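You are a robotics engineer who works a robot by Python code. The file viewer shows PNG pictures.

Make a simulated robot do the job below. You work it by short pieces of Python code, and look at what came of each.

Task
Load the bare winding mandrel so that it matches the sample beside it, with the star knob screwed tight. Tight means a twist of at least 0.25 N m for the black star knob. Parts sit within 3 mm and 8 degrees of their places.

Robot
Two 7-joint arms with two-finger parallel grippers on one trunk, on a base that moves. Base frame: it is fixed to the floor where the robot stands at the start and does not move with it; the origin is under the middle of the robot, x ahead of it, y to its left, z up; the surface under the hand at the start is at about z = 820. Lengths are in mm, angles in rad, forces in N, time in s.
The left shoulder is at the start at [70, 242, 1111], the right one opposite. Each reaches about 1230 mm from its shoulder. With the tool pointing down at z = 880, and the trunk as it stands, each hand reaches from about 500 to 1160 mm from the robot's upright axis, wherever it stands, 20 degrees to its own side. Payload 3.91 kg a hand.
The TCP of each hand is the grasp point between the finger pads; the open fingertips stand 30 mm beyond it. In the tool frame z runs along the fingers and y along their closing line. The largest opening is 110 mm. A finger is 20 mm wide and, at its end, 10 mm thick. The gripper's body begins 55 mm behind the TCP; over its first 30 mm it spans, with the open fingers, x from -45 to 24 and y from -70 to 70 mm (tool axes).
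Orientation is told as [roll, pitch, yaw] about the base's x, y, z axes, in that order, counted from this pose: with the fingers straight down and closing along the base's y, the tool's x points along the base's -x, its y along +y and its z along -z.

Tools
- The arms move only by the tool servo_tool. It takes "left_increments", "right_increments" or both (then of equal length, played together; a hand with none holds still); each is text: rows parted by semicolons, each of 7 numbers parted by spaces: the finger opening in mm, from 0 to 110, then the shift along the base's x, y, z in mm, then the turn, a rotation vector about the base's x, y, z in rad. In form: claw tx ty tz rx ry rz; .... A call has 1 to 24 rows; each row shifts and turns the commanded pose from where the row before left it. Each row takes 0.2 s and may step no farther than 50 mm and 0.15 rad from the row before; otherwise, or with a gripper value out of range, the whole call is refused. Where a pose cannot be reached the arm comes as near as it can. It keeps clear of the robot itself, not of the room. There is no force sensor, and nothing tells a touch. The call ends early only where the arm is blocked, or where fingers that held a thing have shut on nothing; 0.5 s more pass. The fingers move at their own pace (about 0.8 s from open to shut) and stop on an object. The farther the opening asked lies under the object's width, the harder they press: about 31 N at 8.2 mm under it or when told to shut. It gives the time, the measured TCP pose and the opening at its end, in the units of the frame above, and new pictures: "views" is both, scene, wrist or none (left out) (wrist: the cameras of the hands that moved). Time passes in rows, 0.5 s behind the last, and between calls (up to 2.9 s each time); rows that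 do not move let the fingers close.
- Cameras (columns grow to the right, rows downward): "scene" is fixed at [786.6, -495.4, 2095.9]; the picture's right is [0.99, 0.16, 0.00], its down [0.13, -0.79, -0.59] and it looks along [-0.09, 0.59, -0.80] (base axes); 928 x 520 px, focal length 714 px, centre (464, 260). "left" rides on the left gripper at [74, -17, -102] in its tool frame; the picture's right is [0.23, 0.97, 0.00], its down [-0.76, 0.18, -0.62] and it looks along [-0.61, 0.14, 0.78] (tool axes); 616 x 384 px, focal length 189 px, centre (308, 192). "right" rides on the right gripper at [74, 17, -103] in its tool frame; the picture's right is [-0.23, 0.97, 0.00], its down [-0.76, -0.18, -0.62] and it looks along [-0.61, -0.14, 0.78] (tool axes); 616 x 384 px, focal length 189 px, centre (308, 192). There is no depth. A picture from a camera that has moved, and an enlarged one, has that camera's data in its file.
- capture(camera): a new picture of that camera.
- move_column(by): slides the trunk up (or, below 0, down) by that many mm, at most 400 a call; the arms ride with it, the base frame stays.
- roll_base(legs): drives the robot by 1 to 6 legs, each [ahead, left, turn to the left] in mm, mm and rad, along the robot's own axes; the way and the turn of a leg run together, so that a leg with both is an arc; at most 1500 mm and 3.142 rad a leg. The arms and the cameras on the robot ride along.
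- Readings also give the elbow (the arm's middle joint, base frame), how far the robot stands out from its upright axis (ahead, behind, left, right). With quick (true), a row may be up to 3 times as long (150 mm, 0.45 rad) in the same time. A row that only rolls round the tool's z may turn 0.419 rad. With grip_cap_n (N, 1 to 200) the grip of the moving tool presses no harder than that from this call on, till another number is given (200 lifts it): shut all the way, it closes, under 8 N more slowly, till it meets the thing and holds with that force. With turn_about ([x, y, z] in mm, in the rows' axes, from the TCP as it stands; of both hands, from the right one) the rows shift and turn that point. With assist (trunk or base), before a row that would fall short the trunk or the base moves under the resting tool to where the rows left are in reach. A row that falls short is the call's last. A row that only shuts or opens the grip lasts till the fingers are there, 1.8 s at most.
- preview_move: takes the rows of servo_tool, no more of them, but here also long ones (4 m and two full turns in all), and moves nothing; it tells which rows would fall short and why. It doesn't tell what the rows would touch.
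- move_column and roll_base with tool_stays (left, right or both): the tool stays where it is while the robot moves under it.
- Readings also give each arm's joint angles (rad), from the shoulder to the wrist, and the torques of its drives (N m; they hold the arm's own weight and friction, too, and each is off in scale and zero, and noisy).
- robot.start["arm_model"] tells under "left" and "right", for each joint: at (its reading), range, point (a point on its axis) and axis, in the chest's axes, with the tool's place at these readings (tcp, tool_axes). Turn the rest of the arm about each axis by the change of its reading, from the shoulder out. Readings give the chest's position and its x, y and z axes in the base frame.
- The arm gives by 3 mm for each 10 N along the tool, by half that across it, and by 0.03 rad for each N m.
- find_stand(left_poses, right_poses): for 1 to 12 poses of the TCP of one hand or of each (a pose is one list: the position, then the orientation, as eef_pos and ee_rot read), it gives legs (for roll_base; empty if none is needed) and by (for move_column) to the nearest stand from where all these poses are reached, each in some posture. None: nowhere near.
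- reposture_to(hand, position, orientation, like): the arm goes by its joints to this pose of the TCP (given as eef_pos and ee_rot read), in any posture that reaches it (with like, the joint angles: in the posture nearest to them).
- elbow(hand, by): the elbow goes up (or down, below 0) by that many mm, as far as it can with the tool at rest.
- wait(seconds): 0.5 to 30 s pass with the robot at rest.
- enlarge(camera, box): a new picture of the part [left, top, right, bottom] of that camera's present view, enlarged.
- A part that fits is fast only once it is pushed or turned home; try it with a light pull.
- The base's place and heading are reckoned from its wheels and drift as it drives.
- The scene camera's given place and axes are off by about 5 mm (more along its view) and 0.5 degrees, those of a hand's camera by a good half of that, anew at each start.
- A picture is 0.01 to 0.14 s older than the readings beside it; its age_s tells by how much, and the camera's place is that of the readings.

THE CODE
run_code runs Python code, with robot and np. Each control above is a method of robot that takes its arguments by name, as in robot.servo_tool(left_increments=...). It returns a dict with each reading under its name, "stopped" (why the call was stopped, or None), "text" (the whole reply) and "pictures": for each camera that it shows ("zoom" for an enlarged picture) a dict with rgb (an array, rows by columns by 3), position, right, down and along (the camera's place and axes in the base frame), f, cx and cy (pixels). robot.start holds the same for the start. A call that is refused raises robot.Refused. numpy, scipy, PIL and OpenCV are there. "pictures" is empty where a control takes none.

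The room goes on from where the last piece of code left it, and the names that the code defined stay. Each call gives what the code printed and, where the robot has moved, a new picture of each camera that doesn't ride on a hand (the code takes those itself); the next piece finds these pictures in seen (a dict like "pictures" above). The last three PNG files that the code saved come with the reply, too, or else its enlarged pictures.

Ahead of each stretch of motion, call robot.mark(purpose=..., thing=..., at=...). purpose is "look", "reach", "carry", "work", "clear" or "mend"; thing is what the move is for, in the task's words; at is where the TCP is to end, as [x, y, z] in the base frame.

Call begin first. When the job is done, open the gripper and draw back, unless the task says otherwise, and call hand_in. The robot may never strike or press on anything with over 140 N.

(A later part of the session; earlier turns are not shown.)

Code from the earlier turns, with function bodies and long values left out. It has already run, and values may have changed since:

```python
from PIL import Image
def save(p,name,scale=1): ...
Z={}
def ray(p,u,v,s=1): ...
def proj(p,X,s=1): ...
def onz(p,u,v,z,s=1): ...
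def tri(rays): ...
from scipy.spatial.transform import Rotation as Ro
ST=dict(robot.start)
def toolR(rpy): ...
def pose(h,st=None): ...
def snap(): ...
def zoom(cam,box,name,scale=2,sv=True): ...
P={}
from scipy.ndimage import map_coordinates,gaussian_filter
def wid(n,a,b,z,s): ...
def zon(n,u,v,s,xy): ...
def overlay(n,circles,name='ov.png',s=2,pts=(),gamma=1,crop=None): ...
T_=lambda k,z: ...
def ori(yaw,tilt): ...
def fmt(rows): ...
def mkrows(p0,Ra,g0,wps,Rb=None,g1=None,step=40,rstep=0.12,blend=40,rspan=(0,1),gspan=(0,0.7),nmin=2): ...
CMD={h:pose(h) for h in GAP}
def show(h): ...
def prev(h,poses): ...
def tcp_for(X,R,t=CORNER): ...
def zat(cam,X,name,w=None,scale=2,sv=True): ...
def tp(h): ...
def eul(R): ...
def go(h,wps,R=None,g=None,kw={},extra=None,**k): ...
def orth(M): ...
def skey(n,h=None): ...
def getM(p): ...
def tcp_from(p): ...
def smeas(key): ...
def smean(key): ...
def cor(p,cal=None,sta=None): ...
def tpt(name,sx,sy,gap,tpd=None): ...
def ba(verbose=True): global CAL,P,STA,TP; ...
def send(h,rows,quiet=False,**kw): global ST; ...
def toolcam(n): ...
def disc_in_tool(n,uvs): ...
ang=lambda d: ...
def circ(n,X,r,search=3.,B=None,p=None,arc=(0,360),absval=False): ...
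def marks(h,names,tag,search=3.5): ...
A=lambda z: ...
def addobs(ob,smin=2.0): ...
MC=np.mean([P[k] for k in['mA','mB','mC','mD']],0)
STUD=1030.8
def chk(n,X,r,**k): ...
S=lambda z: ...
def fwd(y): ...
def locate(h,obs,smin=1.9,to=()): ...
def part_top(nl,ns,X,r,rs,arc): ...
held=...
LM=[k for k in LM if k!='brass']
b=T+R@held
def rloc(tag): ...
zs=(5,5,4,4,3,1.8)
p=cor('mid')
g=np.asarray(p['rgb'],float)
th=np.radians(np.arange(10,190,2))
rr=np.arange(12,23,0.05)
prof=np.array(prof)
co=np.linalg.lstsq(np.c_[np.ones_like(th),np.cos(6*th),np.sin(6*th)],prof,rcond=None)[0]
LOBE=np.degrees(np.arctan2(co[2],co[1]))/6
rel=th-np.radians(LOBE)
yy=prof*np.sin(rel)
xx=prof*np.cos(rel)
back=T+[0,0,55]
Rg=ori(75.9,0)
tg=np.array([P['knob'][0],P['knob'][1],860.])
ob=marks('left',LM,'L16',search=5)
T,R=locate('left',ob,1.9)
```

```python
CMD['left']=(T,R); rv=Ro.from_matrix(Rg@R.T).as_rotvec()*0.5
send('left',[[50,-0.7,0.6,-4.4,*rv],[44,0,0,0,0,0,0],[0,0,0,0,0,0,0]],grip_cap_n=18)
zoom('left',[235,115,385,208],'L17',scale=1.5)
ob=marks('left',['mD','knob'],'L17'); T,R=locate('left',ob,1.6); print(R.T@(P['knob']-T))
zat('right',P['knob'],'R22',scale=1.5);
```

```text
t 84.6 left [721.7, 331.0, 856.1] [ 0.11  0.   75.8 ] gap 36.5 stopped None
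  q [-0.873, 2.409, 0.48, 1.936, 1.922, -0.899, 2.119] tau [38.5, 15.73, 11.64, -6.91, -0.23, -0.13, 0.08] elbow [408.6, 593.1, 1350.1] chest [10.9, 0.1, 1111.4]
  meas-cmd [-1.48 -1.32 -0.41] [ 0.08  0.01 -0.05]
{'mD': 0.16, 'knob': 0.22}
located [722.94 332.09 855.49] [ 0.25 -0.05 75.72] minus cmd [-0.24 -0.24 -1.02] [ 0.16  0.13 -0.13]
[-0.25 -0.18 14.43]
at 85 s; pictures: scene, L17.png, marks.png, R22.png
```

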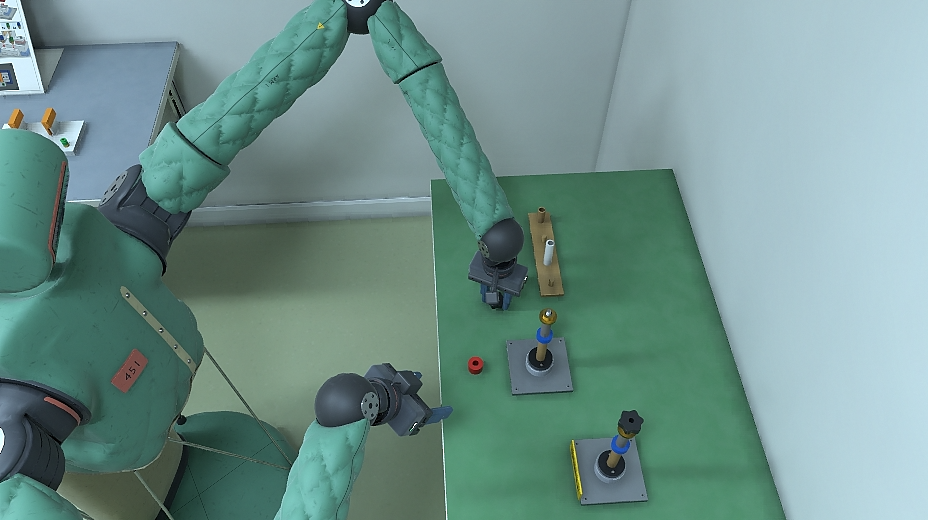

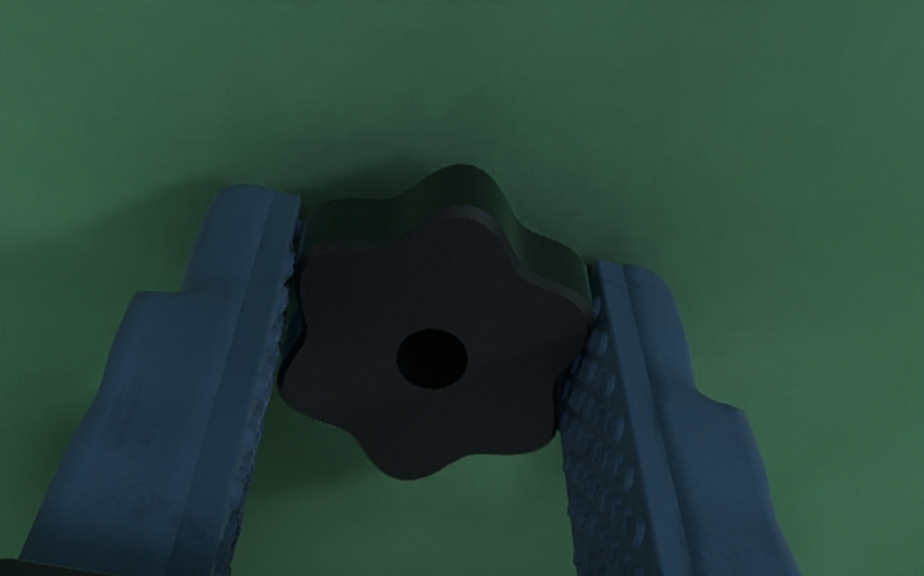

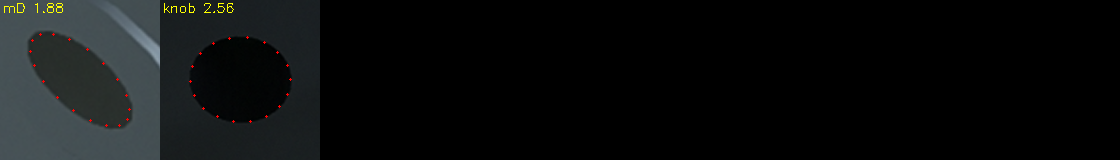

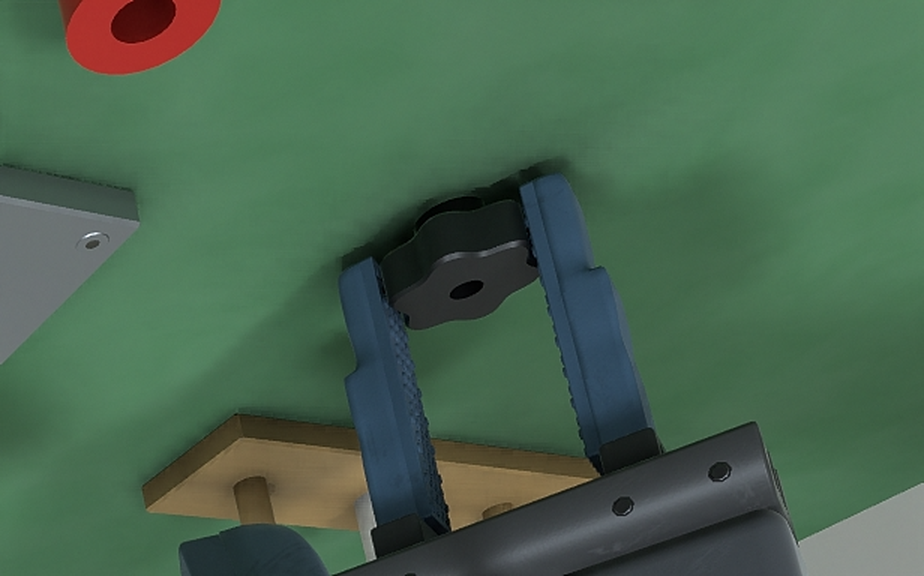

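```python
CMD['left']=(T+[0.1,0.1,0.3],CMD['left'][1]); T,R=CMD['left']
held=np.array([0,0,35.7]); Rp=ori(114,0); tgt=tcp_for(A(STUD+4),Rp,held)
robot.mark(purpose='carry',thing='black star knob onto the mandrel',at=tcp_for(A(STUD-1),Rp,held).tolist())
rows=np.r_[[[0,0,0,2,0,0,0],[0,0,0,4,0,0,0]],mkrows(T+[0,0,6],R,0,[T+[0,0,160],tgt+[-35,45,18],tgt+[0,0,18],tgt],Rp,0,step=32,blend=70,rspan=(0.1,0.9))]
send('left',rows)
zoom('left',[235,115,385,208],'L18',scale=1.5); zat('right',A(1030),'R23',sv=False); zat('scene',A(1030),'S23',sv=False)
LM=[k for k in LM if k!='knob']; ob=marks('left',LM,'L18'); T,R=locate('left',ob,2.0); b=T+R@held; print(b,MC)
rloc('R23'); overlay('R23',[(A(1009),16),(A(1023),11),(A(STUD),3),(b,9)],s=4,crop=(850,400,1650,1100),gamma=0.7)
overlay('S23',[(A(1014),16),(b+[0,0,21],4.25)],'b.png',s=3,crop=(1000,300,1800,1100),gamma=0.7)
```

```text
t 88.9 left [826.4, 198.0, 1069.9] [  0.11   0.   114.02] gap 36.5 stopped None
  q [-0.904, 2.548, 0.894, 1.646, 2.105, -1.302, 2.784] tau [46.02, 9.95, 15.08, -9.07, -0.26, -0.19, 0.01] elbow [447.1, 521.2, 1381.9] chest [10.6, 0.3, 1110.7]
  meas-cmd [-0.66  0.41 -0.6 ] [-0.05  0.1   0.02]
{'mB': 0.28, 'mC': 0.08, 'mD': 0.1, 'red': 0.15}
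located [ 826.4   198.47 1070.04] [  0.23  -0.13 114.23] minus cmd [-0.66  0.88 -0.46] [0.02 0.26 0.23]
[ 826.24  198.49 1034.34] [827.06 197.59 830.4 ]
{'mA': 0.03, 'mB': 0.04, 'mC': 0.03, 'shole2': 0.02, 'shole3': 0.06, 'short': 0.03, 'red': 0.03}
located [ 640.24   -5.15 1040.19] [ -0.22 -41.89  49.86] minus cmd [ 0.24 -0.15  0.19] [-0.19 -0.06 -0.29]
at 89 s; pictures: scene, marks.png, ov.png, b.png
```

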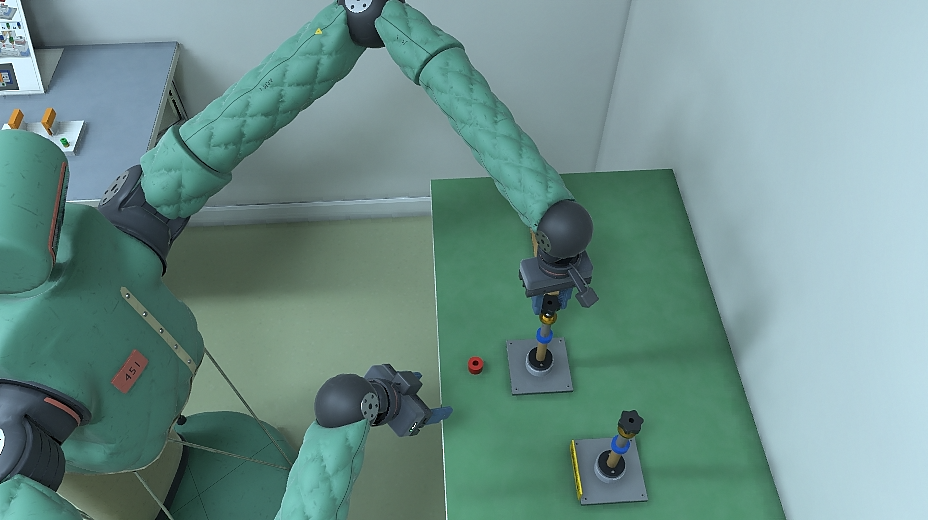

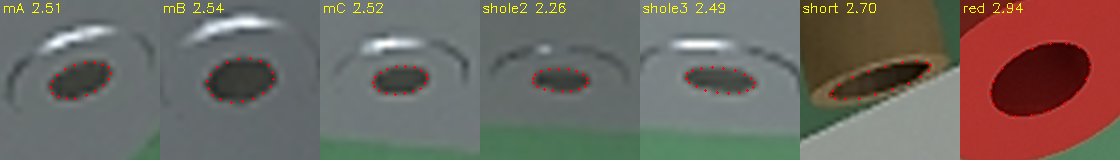

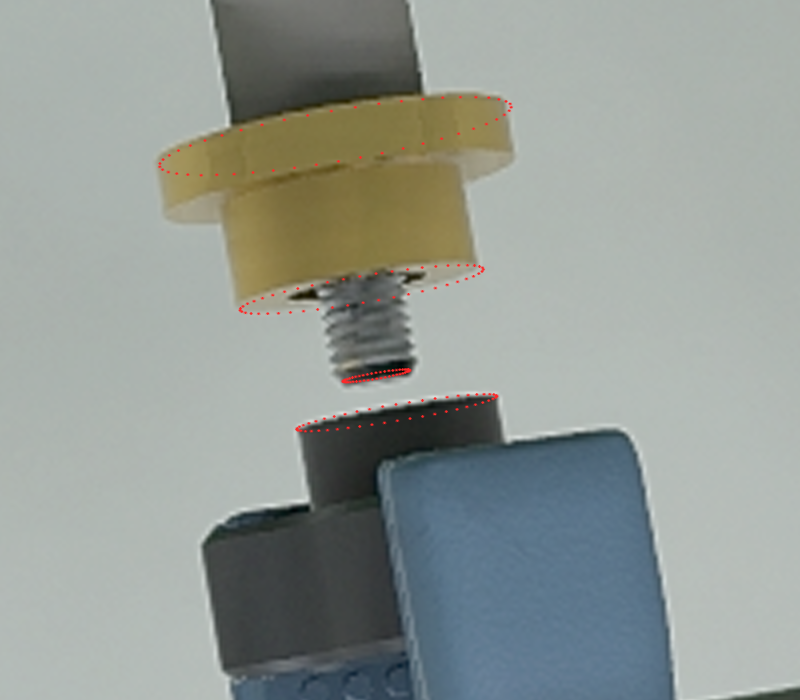

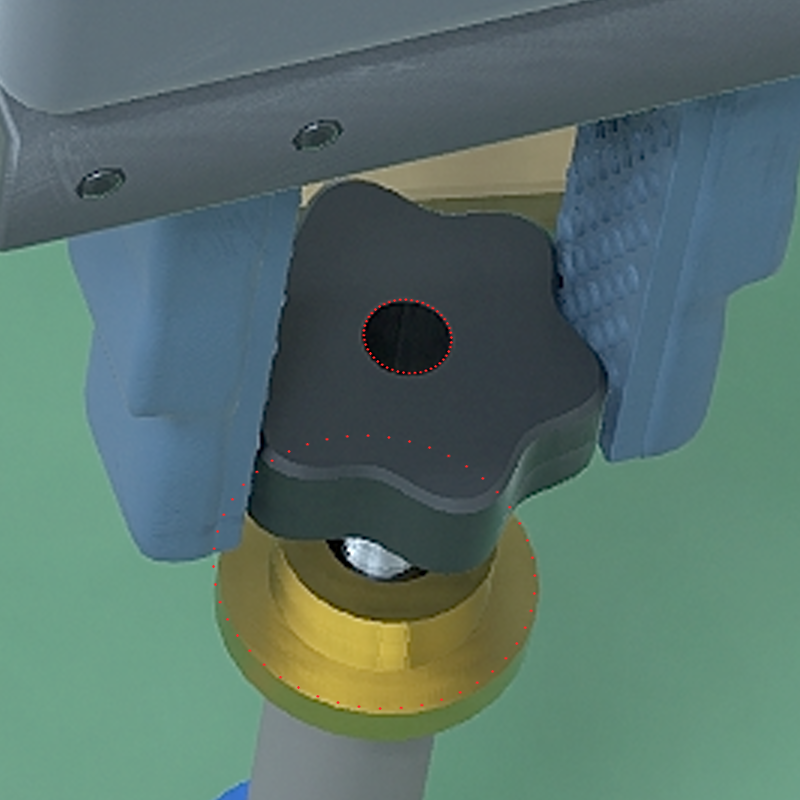

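```python
CMD['left']=(T,R); rv=Ro.from_matrix(ori(114.2,0)@R.T).as_rotvec()*0.6
send('left',[[0,0.75,-0.9,-1.5,*rv],[0,0,0,-1.5,0,0,0],[0,0,0,-1.5,0,0,0],[0,0,0,-1.3,0,0,0]])
def look(tag,ov=True):
    zat('right',A(1030),'R'+tag,sv=False); zat('scene',A(1030),'S'+tag,sv=False); zoom('left',[235,115,385,208],'K'+tag,sv=False)
    ob=marks('left',LM,'K'+tag); T,R=locate('left',ob,2.0); b=T+R@held; print('knob bottom by hand',b,'axis',MC[:2],'cmd',CMD['left'][0]+CMD['left'][1]@held)
    import io,contextlib,os
    with contextlib.redirect_stdout(io.StringIO()): rloc('R'+tag)
    os.remove('marks.png')
    overlay('R'+tag,[(A(1023),11),(b,9),(b+[0,0,21],4.25)],'_a.png',s=4,crop=(950,450,1550,1050),gamma=0.7)
    overlay('S'+tag,[(b+[0,0,21],4.25)],'_b.png',s=3,crop=(1100,450,1700,1050),gamma=0.7)
    overlay('K'+tag,[(T+R@(held-[0,0,21]),4.25)],'_c.png',s=2,crop=(280,130,880,730),gamma=0.6)
    im=np.hstack([np.asarray(Image.open(f)) for f in('_a.png','_b.png','_c.png')])
    for f in('_a.png','_b.png','_c.png'): os.remove(f)
    Image.fromarray(im).save('look.png'); return T,R
T,R=look('24')
```

```text
t 89.9 left [826.9, 196.5, 1064.6] [ -0.17   0.11 114.13] gap 36.8 stopped None
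  q [-0.906, 2.548, 0.888, 1.651, 2.096, -1.288, 2.791] tau [44.74, 10.25, 13.59, -7.68, 0.66, -1.7, -0.11] elbow [449.8, 522.1, 1380.6] chest [11.0, -0.5, 1111.0]
  meas-cmd [-0.25 -1.07  0.36] [-0.04 -0.31 -0.08]
{'mB': 0.3, 'mC': 0.06, 'mD': 0.11, 'red': 0.1}
located [ 827.19  197.45 1064.86] [ -0.22   0.06 114.25] minus cmd [ 0.03 -0.12  0.62] [ 0.03 -0.32  0.03]
knob bottom by hand [ 827.32  197.48 1029.16] axis [827.06 197.59] cmd [ 827.09  197.58 1028.54]
at 90 s; pictures: scene, look.png
```

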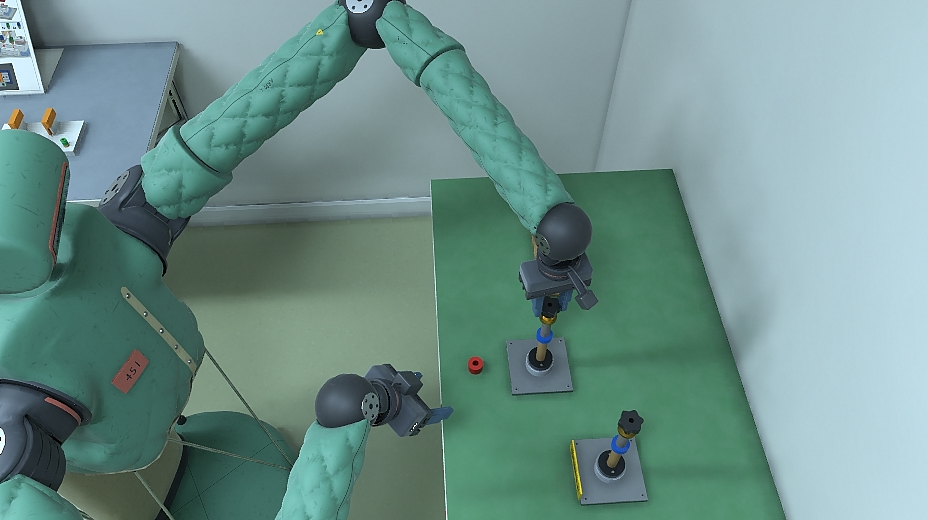

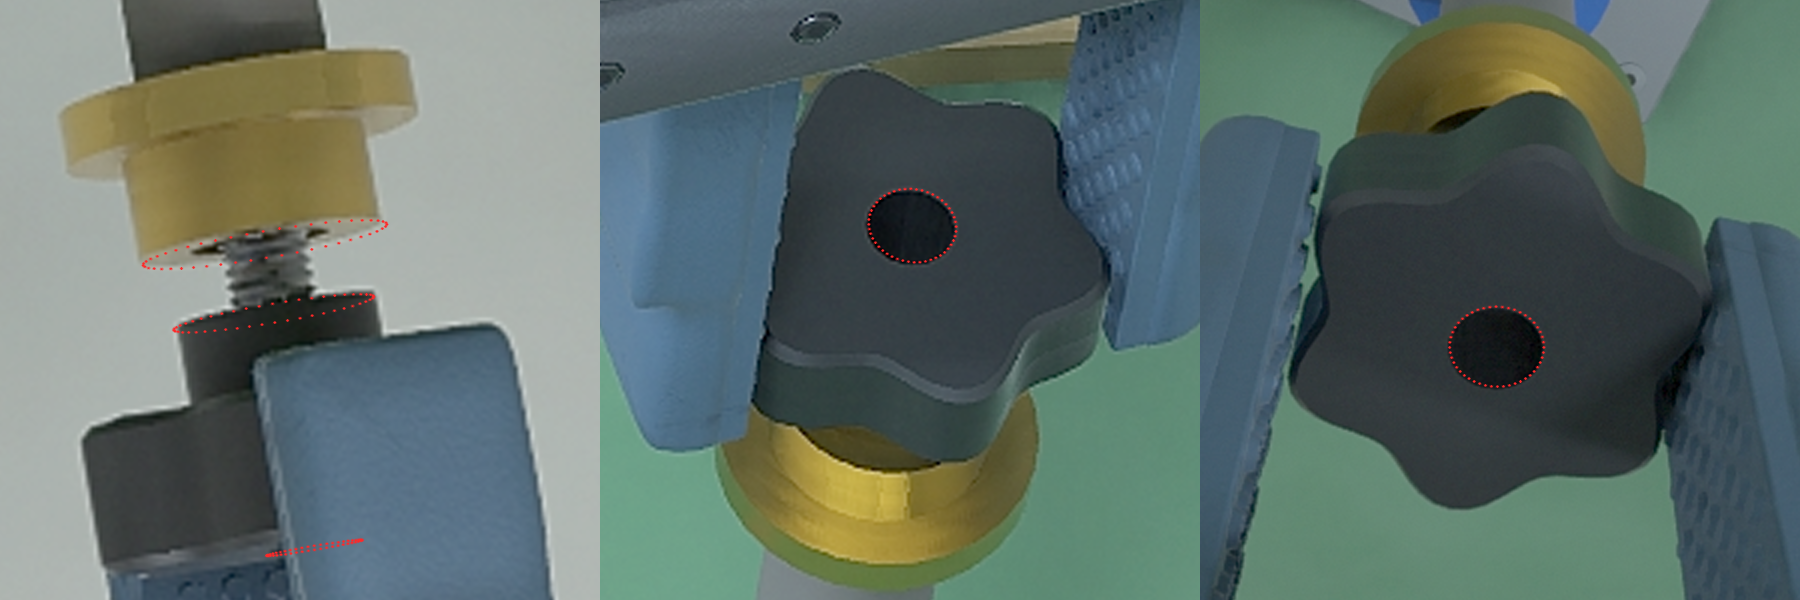

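```python
AM=robot.start['arm_model']
def jac(h,st):
    m=AM[h]; q=np.array(st[h+'_joint angles'])-m['at']; pts=np.array(m['point']+[m['tcp']],float); ax=np.array(m['axis'],float)
    for i in range(7):
        Q=Ro.from_rotvec(ax[i]*q[i]).as_matrix(); pts[i+1:]=(pts[i+1:]-pts[i])@Q.T+pts[i]; ax[i+1:]=ax[i+1:]@Q.T
    C=np.array(st['chest axes']).T; pts=pts@C.T+st['chest position']; ax=ax@C.T
    X=pts[7]-[0,0,33]
    return np.array([np.r_[np.cross(ax[i],(X-pts[i])/1000),ax[i]] for i in range(7)])
tau0=np.mean([Z[n]['st']['left_joint torques'] for n in('L15','L18')],0)
def force(st=None):
    st=st or ST; J=jac('left',st); d=np.array(st['left_joint torques'])-tau0; w=1/np.array([1.2,1.2,.8,.8,.17,.17,.1])
    Jm=np.r_[J*w[:,None],np.diag([1/30,1/30,1/30,1/.15,1/.15,1/3])]
    return -np.linalg.lstsq(Jm,np.r_[d*w,np.zeros(6)],rcond=None)[0]
print(jac('left',ST)); print('force on hand',force()); print(ST['text'])
```

```text
[[ 0.07 -0.    0.75 -0.   -1.   -0.  ]
 [-0.04 -0.54 -0.03  0.61  0.   -0.79]
 [ 0.02 -0.43  0.45 -0.65 -0.56 -0.51]
 [-0.45 -0.23 -0.26  0.2   0.53 -0.83]
 [-0.15 -0.15 -0.   -0.68  0.68  0.27]
 [ 0.16 -0.16  0.   -0.71 -0.7  -0.01]
 [ 0.   -0.   -0.   -0.01 -0.    1.  ]]
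force on hand [ 6.83 -2.05  0.59 -0.01 -0.06  0.04]
clock: 89.9
left_eef_pos: [826.9, 196.5, 1064.6]
left_ee_rot: [-0.003, 0.002, 1.992]
left_finger_gap: 36.8
left_joint angles: [-0.906, 2.548, 0.888, 1.651, 2.096, -1.288, 2.791]
left_joint torques: [44.74, 10.25, 13.59, -7.68, 0.66, -1.7, -0.11]
left_elbow: [449.8, 522.1, 1380.6]
right_eef_pos: [640.9, -5.5, 1039.9]
right_ee_rot: [-0.004, -0.728, 0.87]
right_finger_gap: 70.4
right_joint angles: [1.607, 0.777, -1.436, 2.281, -1.923, 1.101, -2.409]
right_joint torques: [48.42, -2.03, 17.54, -3.7, -0.52, -0.74, -0.33]
right_elbow: [482.3, -592.6, 1133.1]
left joints allow a turn about the tool's z of: [5.76, -0.175]
trunk travel left (down, up): [-557.0, 383.0]
robot x, y, heading: [-0.4, -1.6, -0.006]
stands out: [897.0, 270.0, 621.0, 678.0]
chest position: [11.0, -0.5, 1111.0]
chest axes: [[0.9999, 0.0, -0.0104], [0.0, 1.0, -0.0001], [0.0104, 0.0001, 0.9999]]
at 90 s; pictures: none, as the robot has not moved
```

```python
robot.mark(purpose='work',thing='black star knob, screw it tight',at=[MC[0],MC[1],1058.7])
def roll(a,g,n):
    z=CMD['left'][1][:,2]; return [[g,0,0,0,*(z*a/n)] for i in range(n)]
rows=[[0,0.5,-0.15,-0.6,0,0,-0.05],[0,0,0,-0.5,0,0,-0.12],[0,0,0,-0.2,0,0,-0.145]]+roll(1.5,0,6)
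send('left',rows); print('force',force()); T,R=look('25')
```

```text
t 92.1 left [826.4, 196.9, 1064.2] [-0.11  0.   10.03] gap 36.5 stopped None
  q [-1.056, 2.471, 1.119, 1.649, 1.955, -1.426, 1.037] tau [45.27, 7.64, 13.77, -8.05, -0.82, -0.95, 0.44] elbow [464.1, 553.3, 1315.5] chest [11.3, -0.1, 1111.1]
  meas-cmd [-1.25 -0.52  1.26] [-0.12 -0.09 -0.19]
force [ 1.01 -3.32  1.42 -0.13  0.12 -0.45]
{'mA': 0.2, 'mC': 0.1, 'mD': 0.05, 'shole': 0.21, 'shole2': 0.12, 'white': 0.03, 'short': 0.07, 'sknob': 0.13}
located [ 826.76  197.54 1064.52] [-0.21 -0.08 10.07] minus cmd [-0.89  0.12  1.58] [-0.19 -0.19 -0.15]
knob bottom by hand [ 826.83  197.42 1028.82] axis [827.06 197.59] cmd [ 827.61  197.42 1027.24]
at 92 s; pictures: scene, look.png
```

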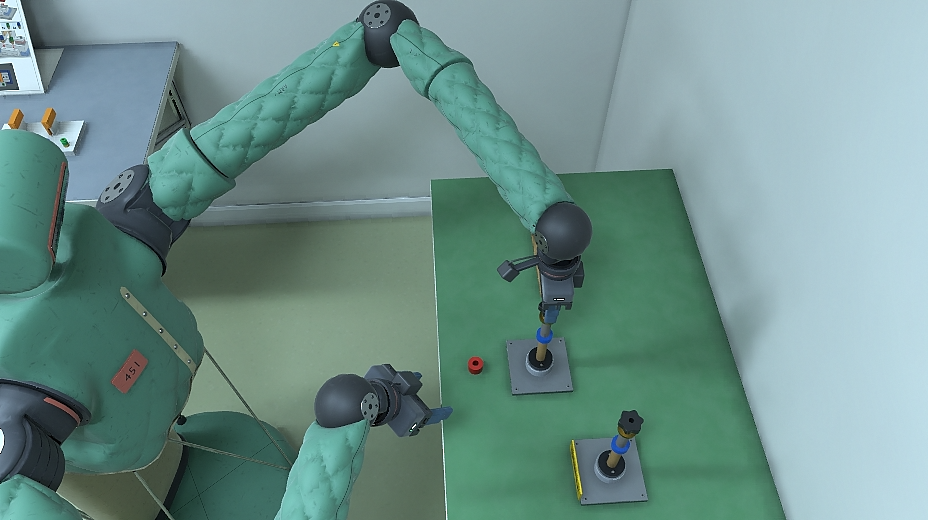

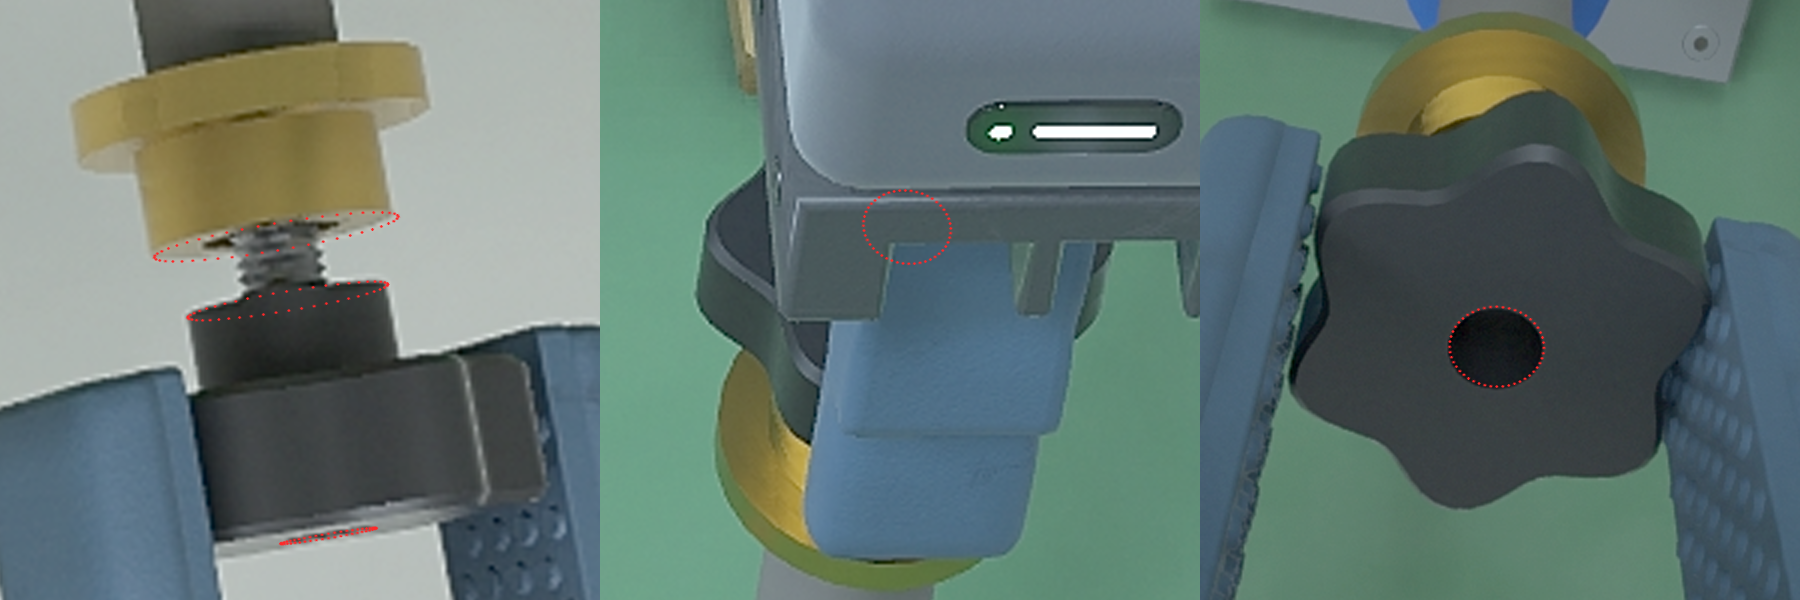

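```python
rows=[[0,0,-0.1,-0.3,0,0,-0.14]]+roll(3.36,0,10)+roll(0.17,0,1)
print(robot.preview_move(left_increments=fmt(rows))['text'])
send('left',rows); print('force',force()); T,R=look('26')
```

```text
every row is in reach
t 95.0 left [827.9, 195.5, 1062.3] [ -0.23   0.11 159.45] gap 36.5 stopped None
  q [-1.056, 2.473, 1.121, 1.649, 1.95, -1.429, -2.634] tau [46.49, 8.32, 15.63, -5.66, 0.19, -1.09, -0.07] elbow [464.1, 553.3, 1315.5] chest [12.7, -0.7, 1110.1]
  meas-cmd [ 0.25 -1.82 -0.34] [ 0.18 -0.26 -0.49]
force [ 5.14 -1.17 -0.64 -0.07  0.11  0.05]
{'mC': 0.29, 'mD': 0.07, 'shole': 0.21, 'white': 0.03, 'short': 0.08}
located [ 827.14  197.45 1063.79] [ -0.22   0.07 159.63] minus cmd [-0.52  0.13  1.15] [ 0.18 -0.22 -0.31]
knob bottom by hand [ 827.23  197.57 1028.09] axis [827.06 197.59] cmd [ 827.61  197.32 1026.94]
at 95 s; pictures: scene, look.png
```

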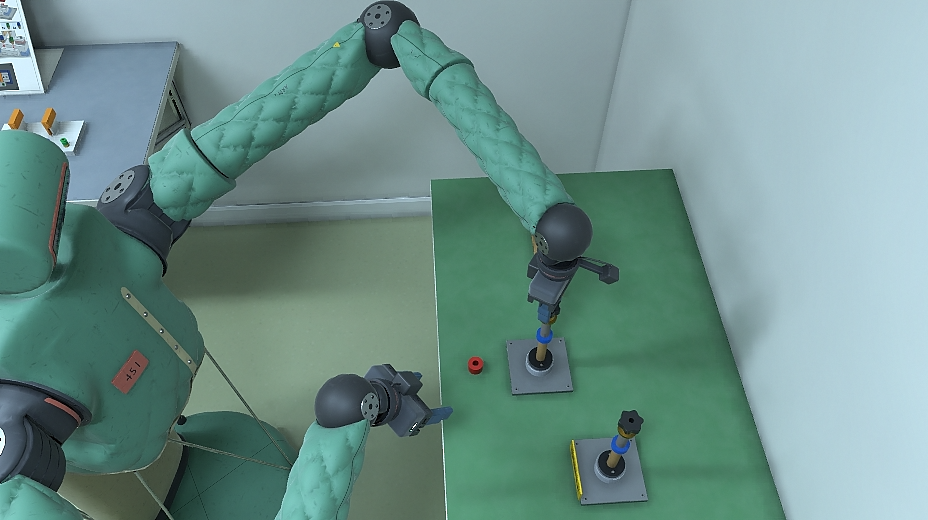

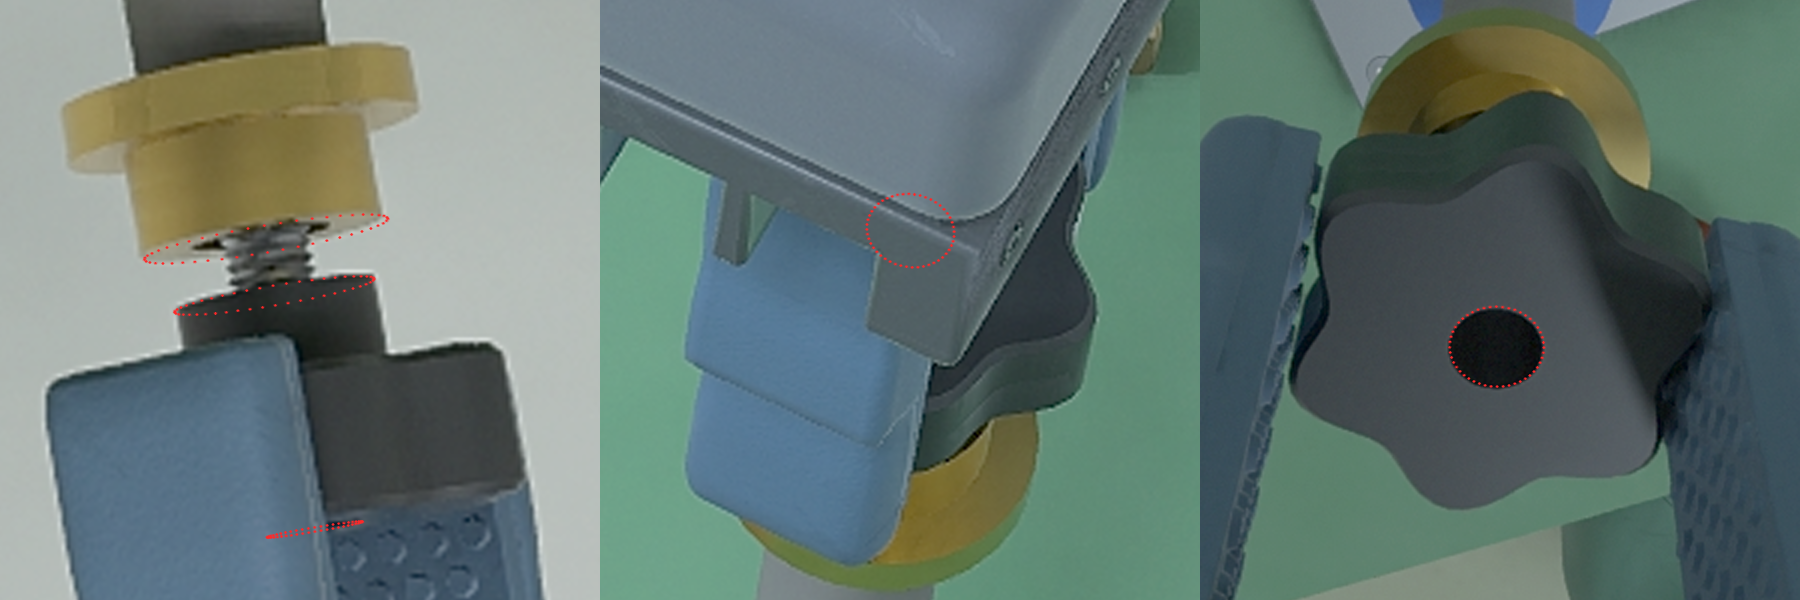

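```python
ST300=np.radians(300)
def rewind(a=ST300):
    n=int(np.ceil((a-0.4)/0.41))
    return [[52,0,0,0,0,0,0]]+roll(-0.2,52,1)+roll(-(a-0.4),52,n)+roll(-0.2,52,1)
send('left',rewind()); print('force',force()); T,R=look('27')
```

```text
t 98.6 left [827.5, 196.5, 1062.6] [ 0.    0.06 99.81] gap 52.5 stopped None
  q [-0.906, 2.552, 0.881, 1.651, 2.103, -1.285, 2.534] tau [46.16, 11.45, 15.84, -9.39, -0.15, -0.44, -0.02] elbow [447.9, 520.7, 1380.0] chest [11.2, 0.7, 1111.7]
  meas-cmd [-0.15 -0.82 -0.04] [-0.05 -0.09 -0.14]
force [ 0.78  0.16 -0.82 -0.09 -0.01 -0.02]
{'mA': 0.09, 'mB': 0.24, 'mC': 0.09, 'mD': 0.13, 'red': 0.14}
located [ 827.06  197.91 1062.91] [ 0.06  0.03 99.85] minus cmd [-0.59  0.59  0.27] [-0.03 -0.03 -0.09]
knob bottom by hand [ 827.03  197.89 1027.21] axis [827.06 197.59] cmd [ 827.61  197.32 1026.94]
at 99 s; pictures: scene, look.png
```

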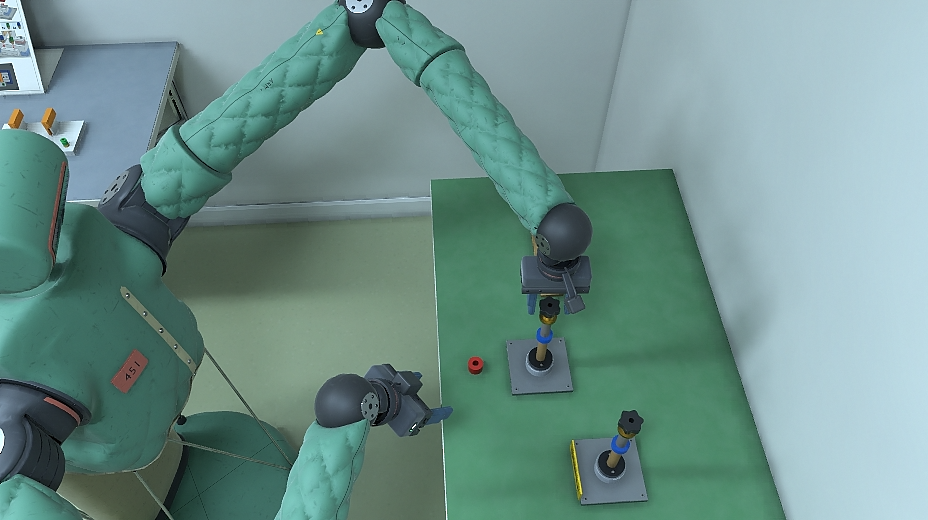

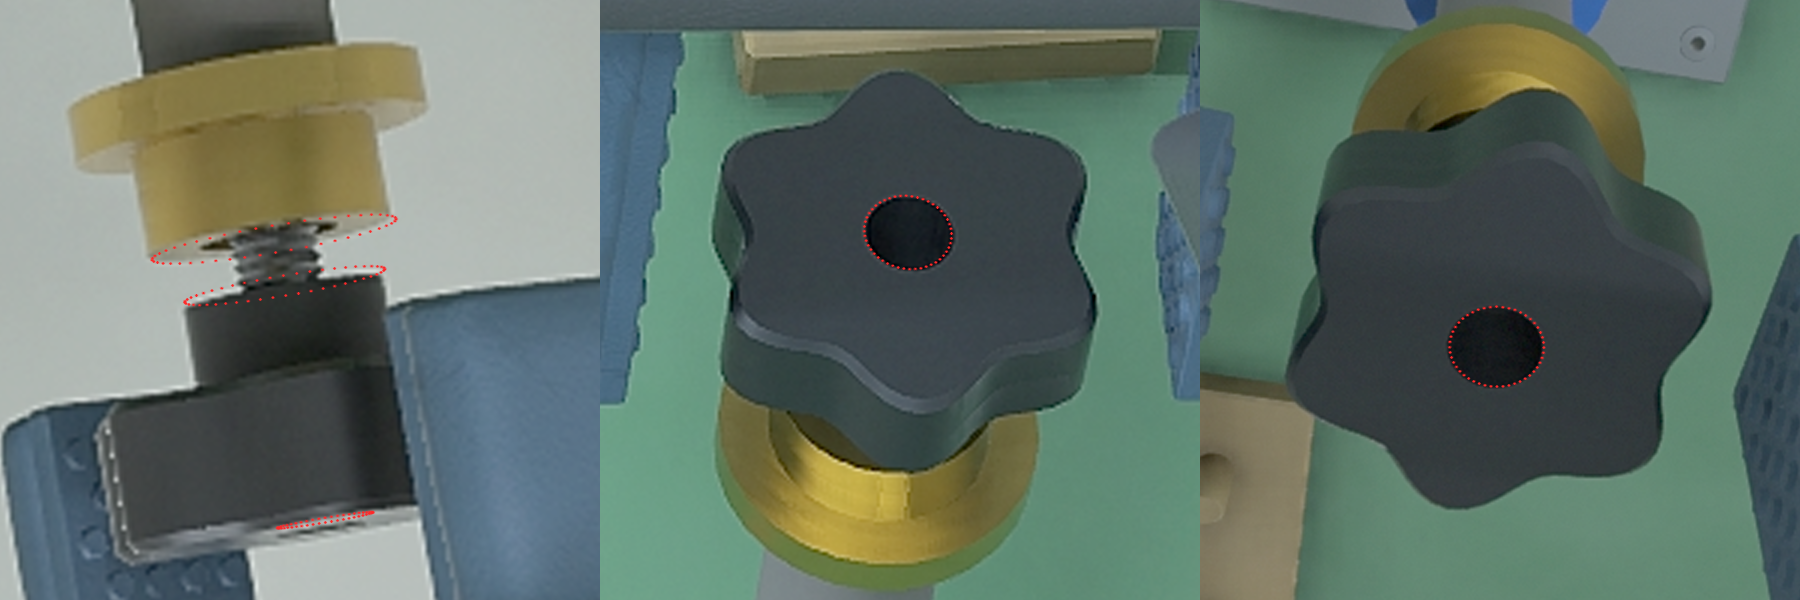

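```python
def stroke(a=ST300,close=True):
    feed=a/(2*np.pi)*1.25; n=int(np.ceil((a-0.28)/0.36)); z=CMD['left'][1][:,2]
    return ([[0,0,0,0,0,0,0]] if close else [])+[[0,0,0,-feed*0.6,*(z*0.14)]]+roll(a-0.28,0,n)+[[0,0,0,-feed*0.4,*(z*0.14)]]
for i in range(3):
    r=send('left',stroke()); f=force(); print('force',f)
    if r['stopped'] or np.linalg.norm(f[:3])>15 or ST['left_finger_gap']>37.5: break
    r=send('left',rewind(),quiet=True)
    if r['stopped']: break
T,R=look('28')
```

```text
t 103.3 left [826.7, 196.6, 1061.4] [ -0.23  -0.11 159.68] gap 36.6 stopped None
  q [-1.08, 2.466, 1.15, 1.651, 1.93, -1.449, -2.623] tau [46.25, 8.22, 16.3, -7.59, -0.31, -0.19, 0.15] elbow [468.3, 554.9, 1307.6] chest [11.1, 0.9, 1111.8]
  meas-cmd [-0.95 -0.72 -0.2 ] [ 0.26 -0.05 -0.26]
force [ 0.56  0.12 -0.55 -0.04  0.1  -0.17]
t 111.5 left [827.6, 197.4, 1059.6] [ -0.17  -0.06 159.91] gap 36.3 stopped None
  q [-1.077, 2.468, 1.143, 1.651, 1.934, -1.443, -2.623] tau [47.02, 9.49, 17.51, -6.7, -0.09, -0.9, 0.11] elbow [464.3, 553.8, 1309.7] chest [11.2, -0.3, 1111.1]
  meas-cmd [-0.05  0.08 -0.96] [ 0.19 -0.08 -0.03]
force [ 3.57 -0.6  -2.72 -0.14  0.12 -0.12]
t 120.4 left [826.7, 197.6, 1059.2] [ -0.29  -0.4  159.8 ] gap 36.5 stopped None
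  q [-1.075, 2.47, 1.14, 1.651, 1.936, -1.445, -2.621] tau [52.65, 10.47, 21.9, -8.84, -0.09, 0.08, 0.14] elbow [466.9, 552.3, 1310.4] chest [12.1, 0.7, 1110.5]
  meas-cmd [-0.95  0.28 -0.31] [ 0.41  0.2  -0.15]
force [ 0.53  2.36 -9.79 -0.1   0.1  -0.16]
{'mA': 0.08, 'mB': 0.24, 'mC': 0.07, 'mD': 0.17, 'red': 0.11}
located [ 827.03  197.96 1063.04] [ -0.5    0.08 100.03] minus cmd [-0.63  0.63  3.53] [ 0.01 -0.58  0.08]
knob bottom by hand [ 827.34  197.96 1027.34] axis [827.06 197.59] cmd [ 827.61  197.32 1023.81]
at 124 s; pictures: scene, look.png
```

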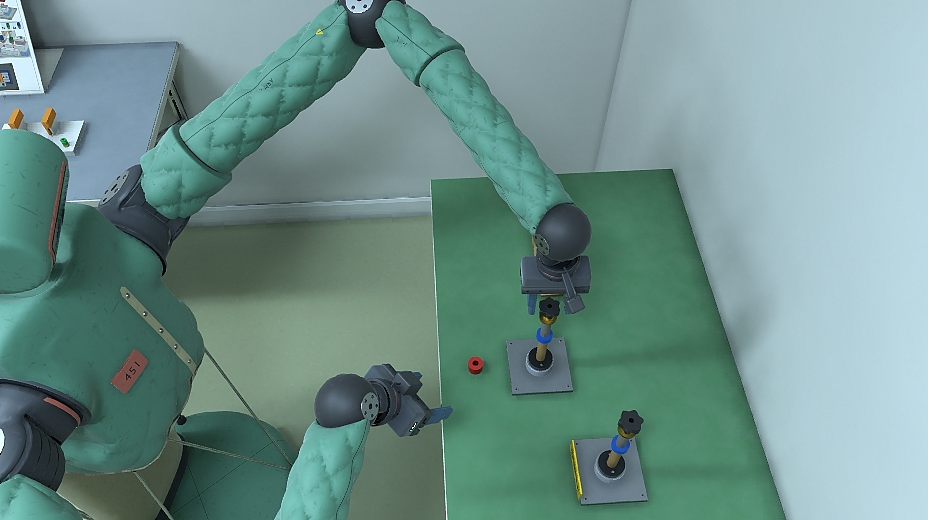

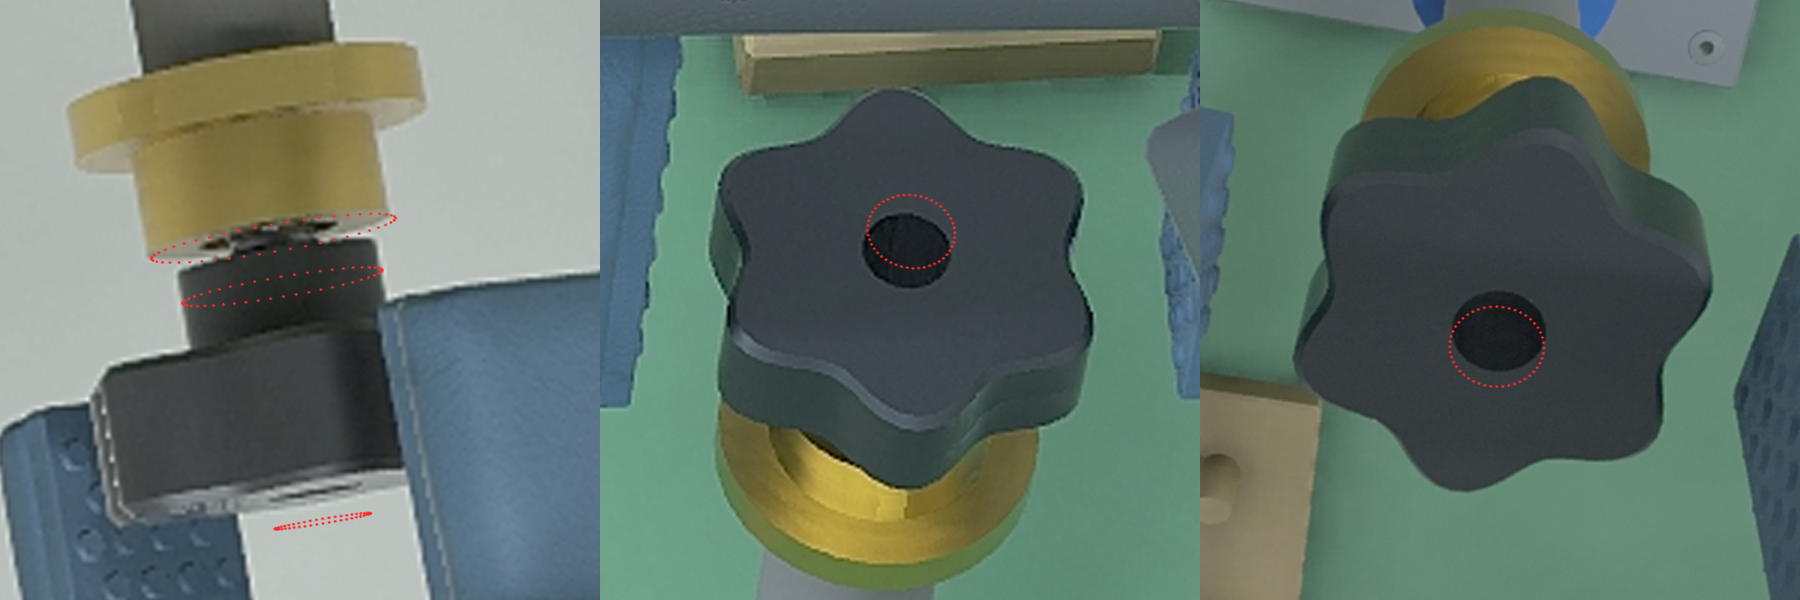

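```python
def knobz(tag,z):
    c,s,_=circ('S'+tag,np.array(A(z)),4.25,2.5); return zon('S'+tag,c[0],c[1],1,MC),round(s,2)
print(knobz('27',1049),knobz('28',1046)); show('left'); print(ST['trunk travel left (down, up)'])
rows=[[44,0,0,-1.2,0,0,0]]+stroke()
r=send('left',rows); f=force(); print('force',f)
if not r['stopped'] and ST['left_finger_gap']<37.5:
    send('left',rewind())
T,R=look('29'); print(knobz('29',1045))
```

```text
((np.float64(1048.49), np.float64(0.16)), np.float64(2.74)) ((np.float64(1045.4), np.float64(0.17)), np.float64(2.59))
t 124.1 left [827.1, 196.5, 1062.7] [ -0.52   0.17 100.04] gap 52.4 stopped None
  q [-0.906, 2.548, 0.885, 1.655, 2.093, -1.281, 2.543] tau [45.83, 11.46, 13.75, -9.12, -0.19, -0.32, 0.1] elbow [449.3, 520.5, 1380.8] chest [11.7, 0.3, 1110.8]
  meas-cmd [-0.55 -0.82  3.19] [-0.07 -0.61  0.09]
[-557.0, 383.0]
t 128.8 left [828.1, 197.0, 1059.2] [ -0.34  -0.06 159.57] gap 36.6 stopped None
  q [-1.08, 2.468, 1.147, 1.649, 1.93, -1.445, -2.625] tau [42.64, 9.05, 15.0, -5.57, 0.53, -0.79, 0.0] elbow [470.1, 551.9, 1305.4] chest [11.2, 0.7, 1110.9]
  meas-cmd [ 0.45 -0.32  1.93] [ 0.35 -0.14 -0.38]
force [ 4.87  0.48  2.72 -0.03  0.07 -0.03]
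t 133.2 left [827.6, 196.6, 1059.4] [-0.29  0.06 99.81] gap 52.7 stopped None
  q [-0.913, 2.55, 0.887, 1.655, 2.089, -1.281, 2.541] tau [46.15, 10.93, 14.77, -10.87, 0.02, -0.4, -0.01] elbow [454.0, 522.2, 1379.5] chest [11.2, -0.3, 1112.0]
  meas-cmd [-0.05 -0.72  2.13] [-0.   -0.37 -0.14]
{'mA': 0.07, 'mB': 0.23, 'mC': 0.04, 'mD': 0.15, 'red': 0.07}
located [ 827.28  197.4  1058.68] [-0.2  -0.03 99.77] minus cmd [-0.37  0.08  1.41] [ 0.07 -0.27 -0.17]
knob bottom by hand [ 827.41  197.44 1022.98] axis [827.06 197.59] cmd [ 827.61  197.32 1021.57]
((np.float64(1044.32), np.float64(0.08)), np.float64(2.49))
at 133 s; pictures: scene, look.png
```

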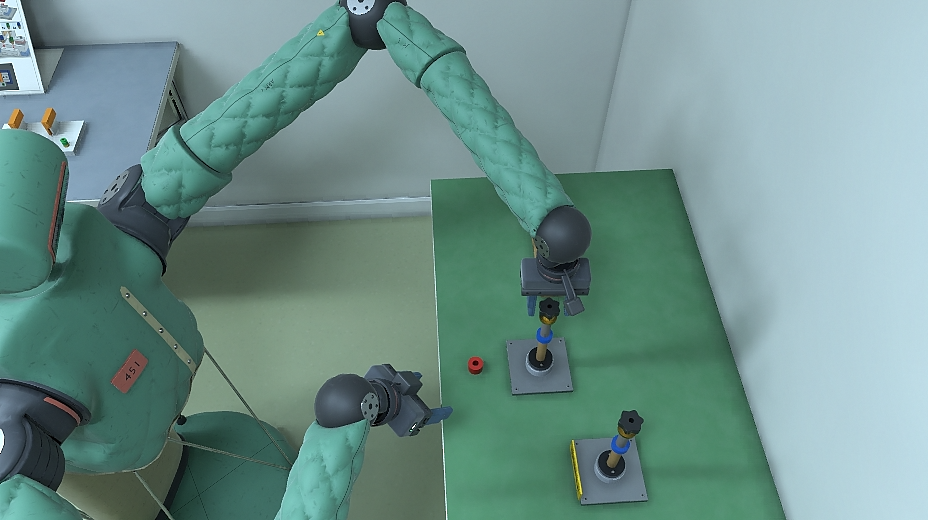

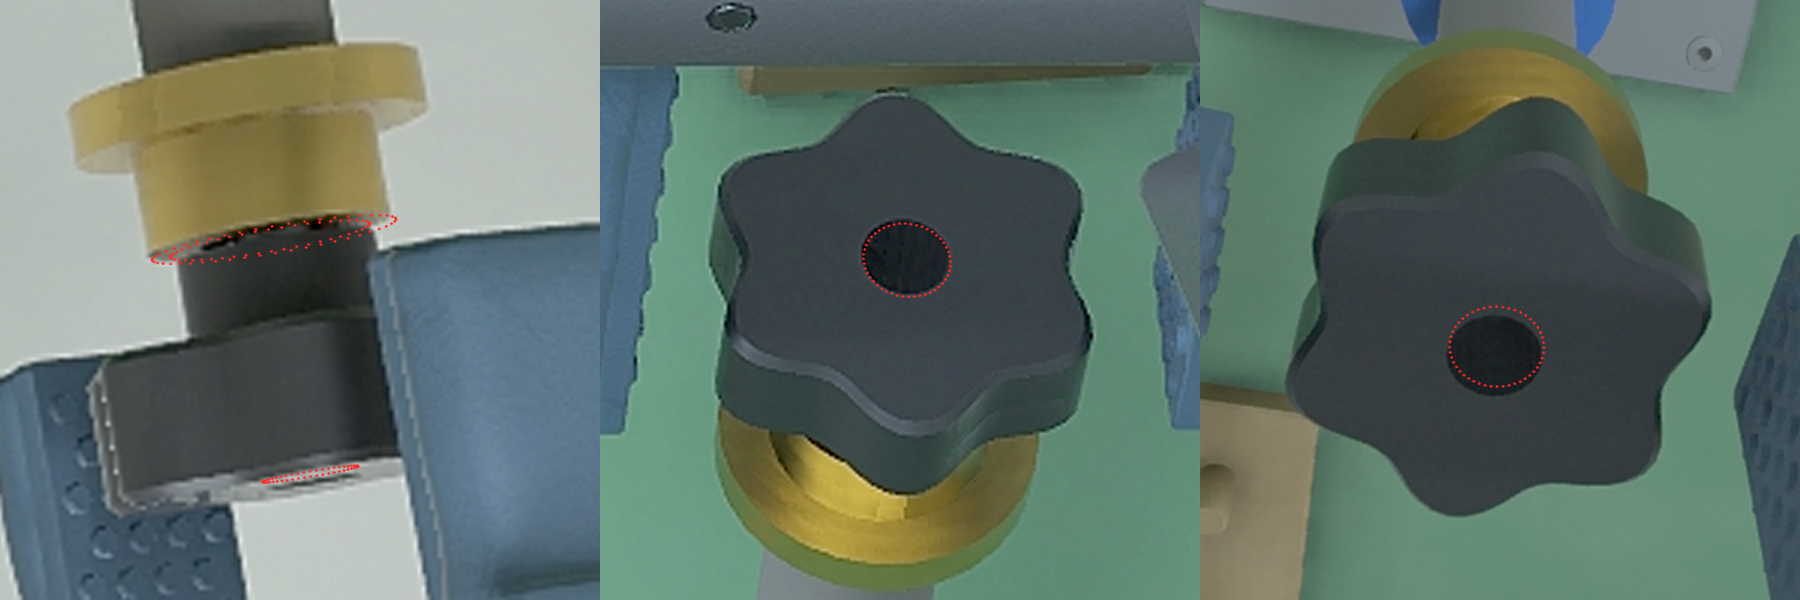

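```python
r=send('left',stroke(np.radians(200))); print('force',force()); turned=200
def rep():
    T,R=pose('left'); T2,R2=tp('left')
    lag=np.mean([np.degrees(Ro.from_matrix(Q@CMD['left'][1].T).as_rotvec())[2] for Q in(R,R2)])
    print('turned',round(turned,1),'tau7',ST['left_joint torques'][6],'q7',ST['left_joint angles'][6],'gap',ST['left_finger_gap'],'lag',round(lag,2),'F',force()[:3])
rep()
while turned<300 and ST['left_joint torques'][6]>-0.2 and ST['left_finger_gap']<37.2 and not r['stopped']:
    r=send('left',roll(np.radians(17),0,2),quiet=True); turned+=17; rep()
T,R=look('30')
```

```text
t 136.9 left [827.6, 198.7, 1058.3] [  -0.46   -0.06 -100.21] gap 36.7 stopped None
  q [-1.052, 2.478, 1.101, 1.648, 1.962, -1.419, -0.894] tau [46.32, 10.6, 18.58, -8.84, -0.25, 0.06, 0.09] elbow [468.5, 551.3, 1316.9] chest [10.4, 0.3, 1111.1]
  meas-cmd [-0.05  1.38  1.72] [ 0.03  0.38 -0.16]
force [-0.46  1.75 -2.59 -0.09  0.05 -0.11]
turned 200 tau7 0.09 q7 -0.894 gap 36.7 lag -0.19 F [-0.46  1.75 -2.59]
turned 217 tau7 0.23 q7 -1.182 gap 36.7 lag -0.12 F [ 2.61  2.53 -2.94]
turned 234 tau7 0.44 q7 -1.484 gap 36.7 lag -0.24 F [ 4.26  0.38 -3.62]
turned 251 tau7 0.24 q7 -1.773 gap 36.7 lag -0.26 F [ 4.86  1.09 -1.76]
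turned 268 tau7 0.31 q7 -2.077 gap 36.7 lag -0.24 F [ 3.22  0.29 -0.99]
turned 285 tau7 -0.08 q7 -2.363 gap 36.7 lag -0.04 F [ 5.15  0.35 -3.15]
turned 302 tau7 0.24 q7 -2.656 gap 36.7 lag -0.19 F [ 4.41 -0.17 -3.96]
{'mC': 0.29, 'mD': 0.06, 'shole': 0.2, 'white': 0.01, 'short': 0.05}
located [ 827.75  197.11 1057.36] [ -0.53  -0.22 157.76] minus cmd [ 0.09 -0.22  0.78] [ 0.58 -0.07 -0.19]
knob bottom by hand [ 827.74  197.46 1021.66] axis [827.06 197.59] cmd [ 827.61  197.32 1020.88]
at 141 s; pictures: scene, look.png
```

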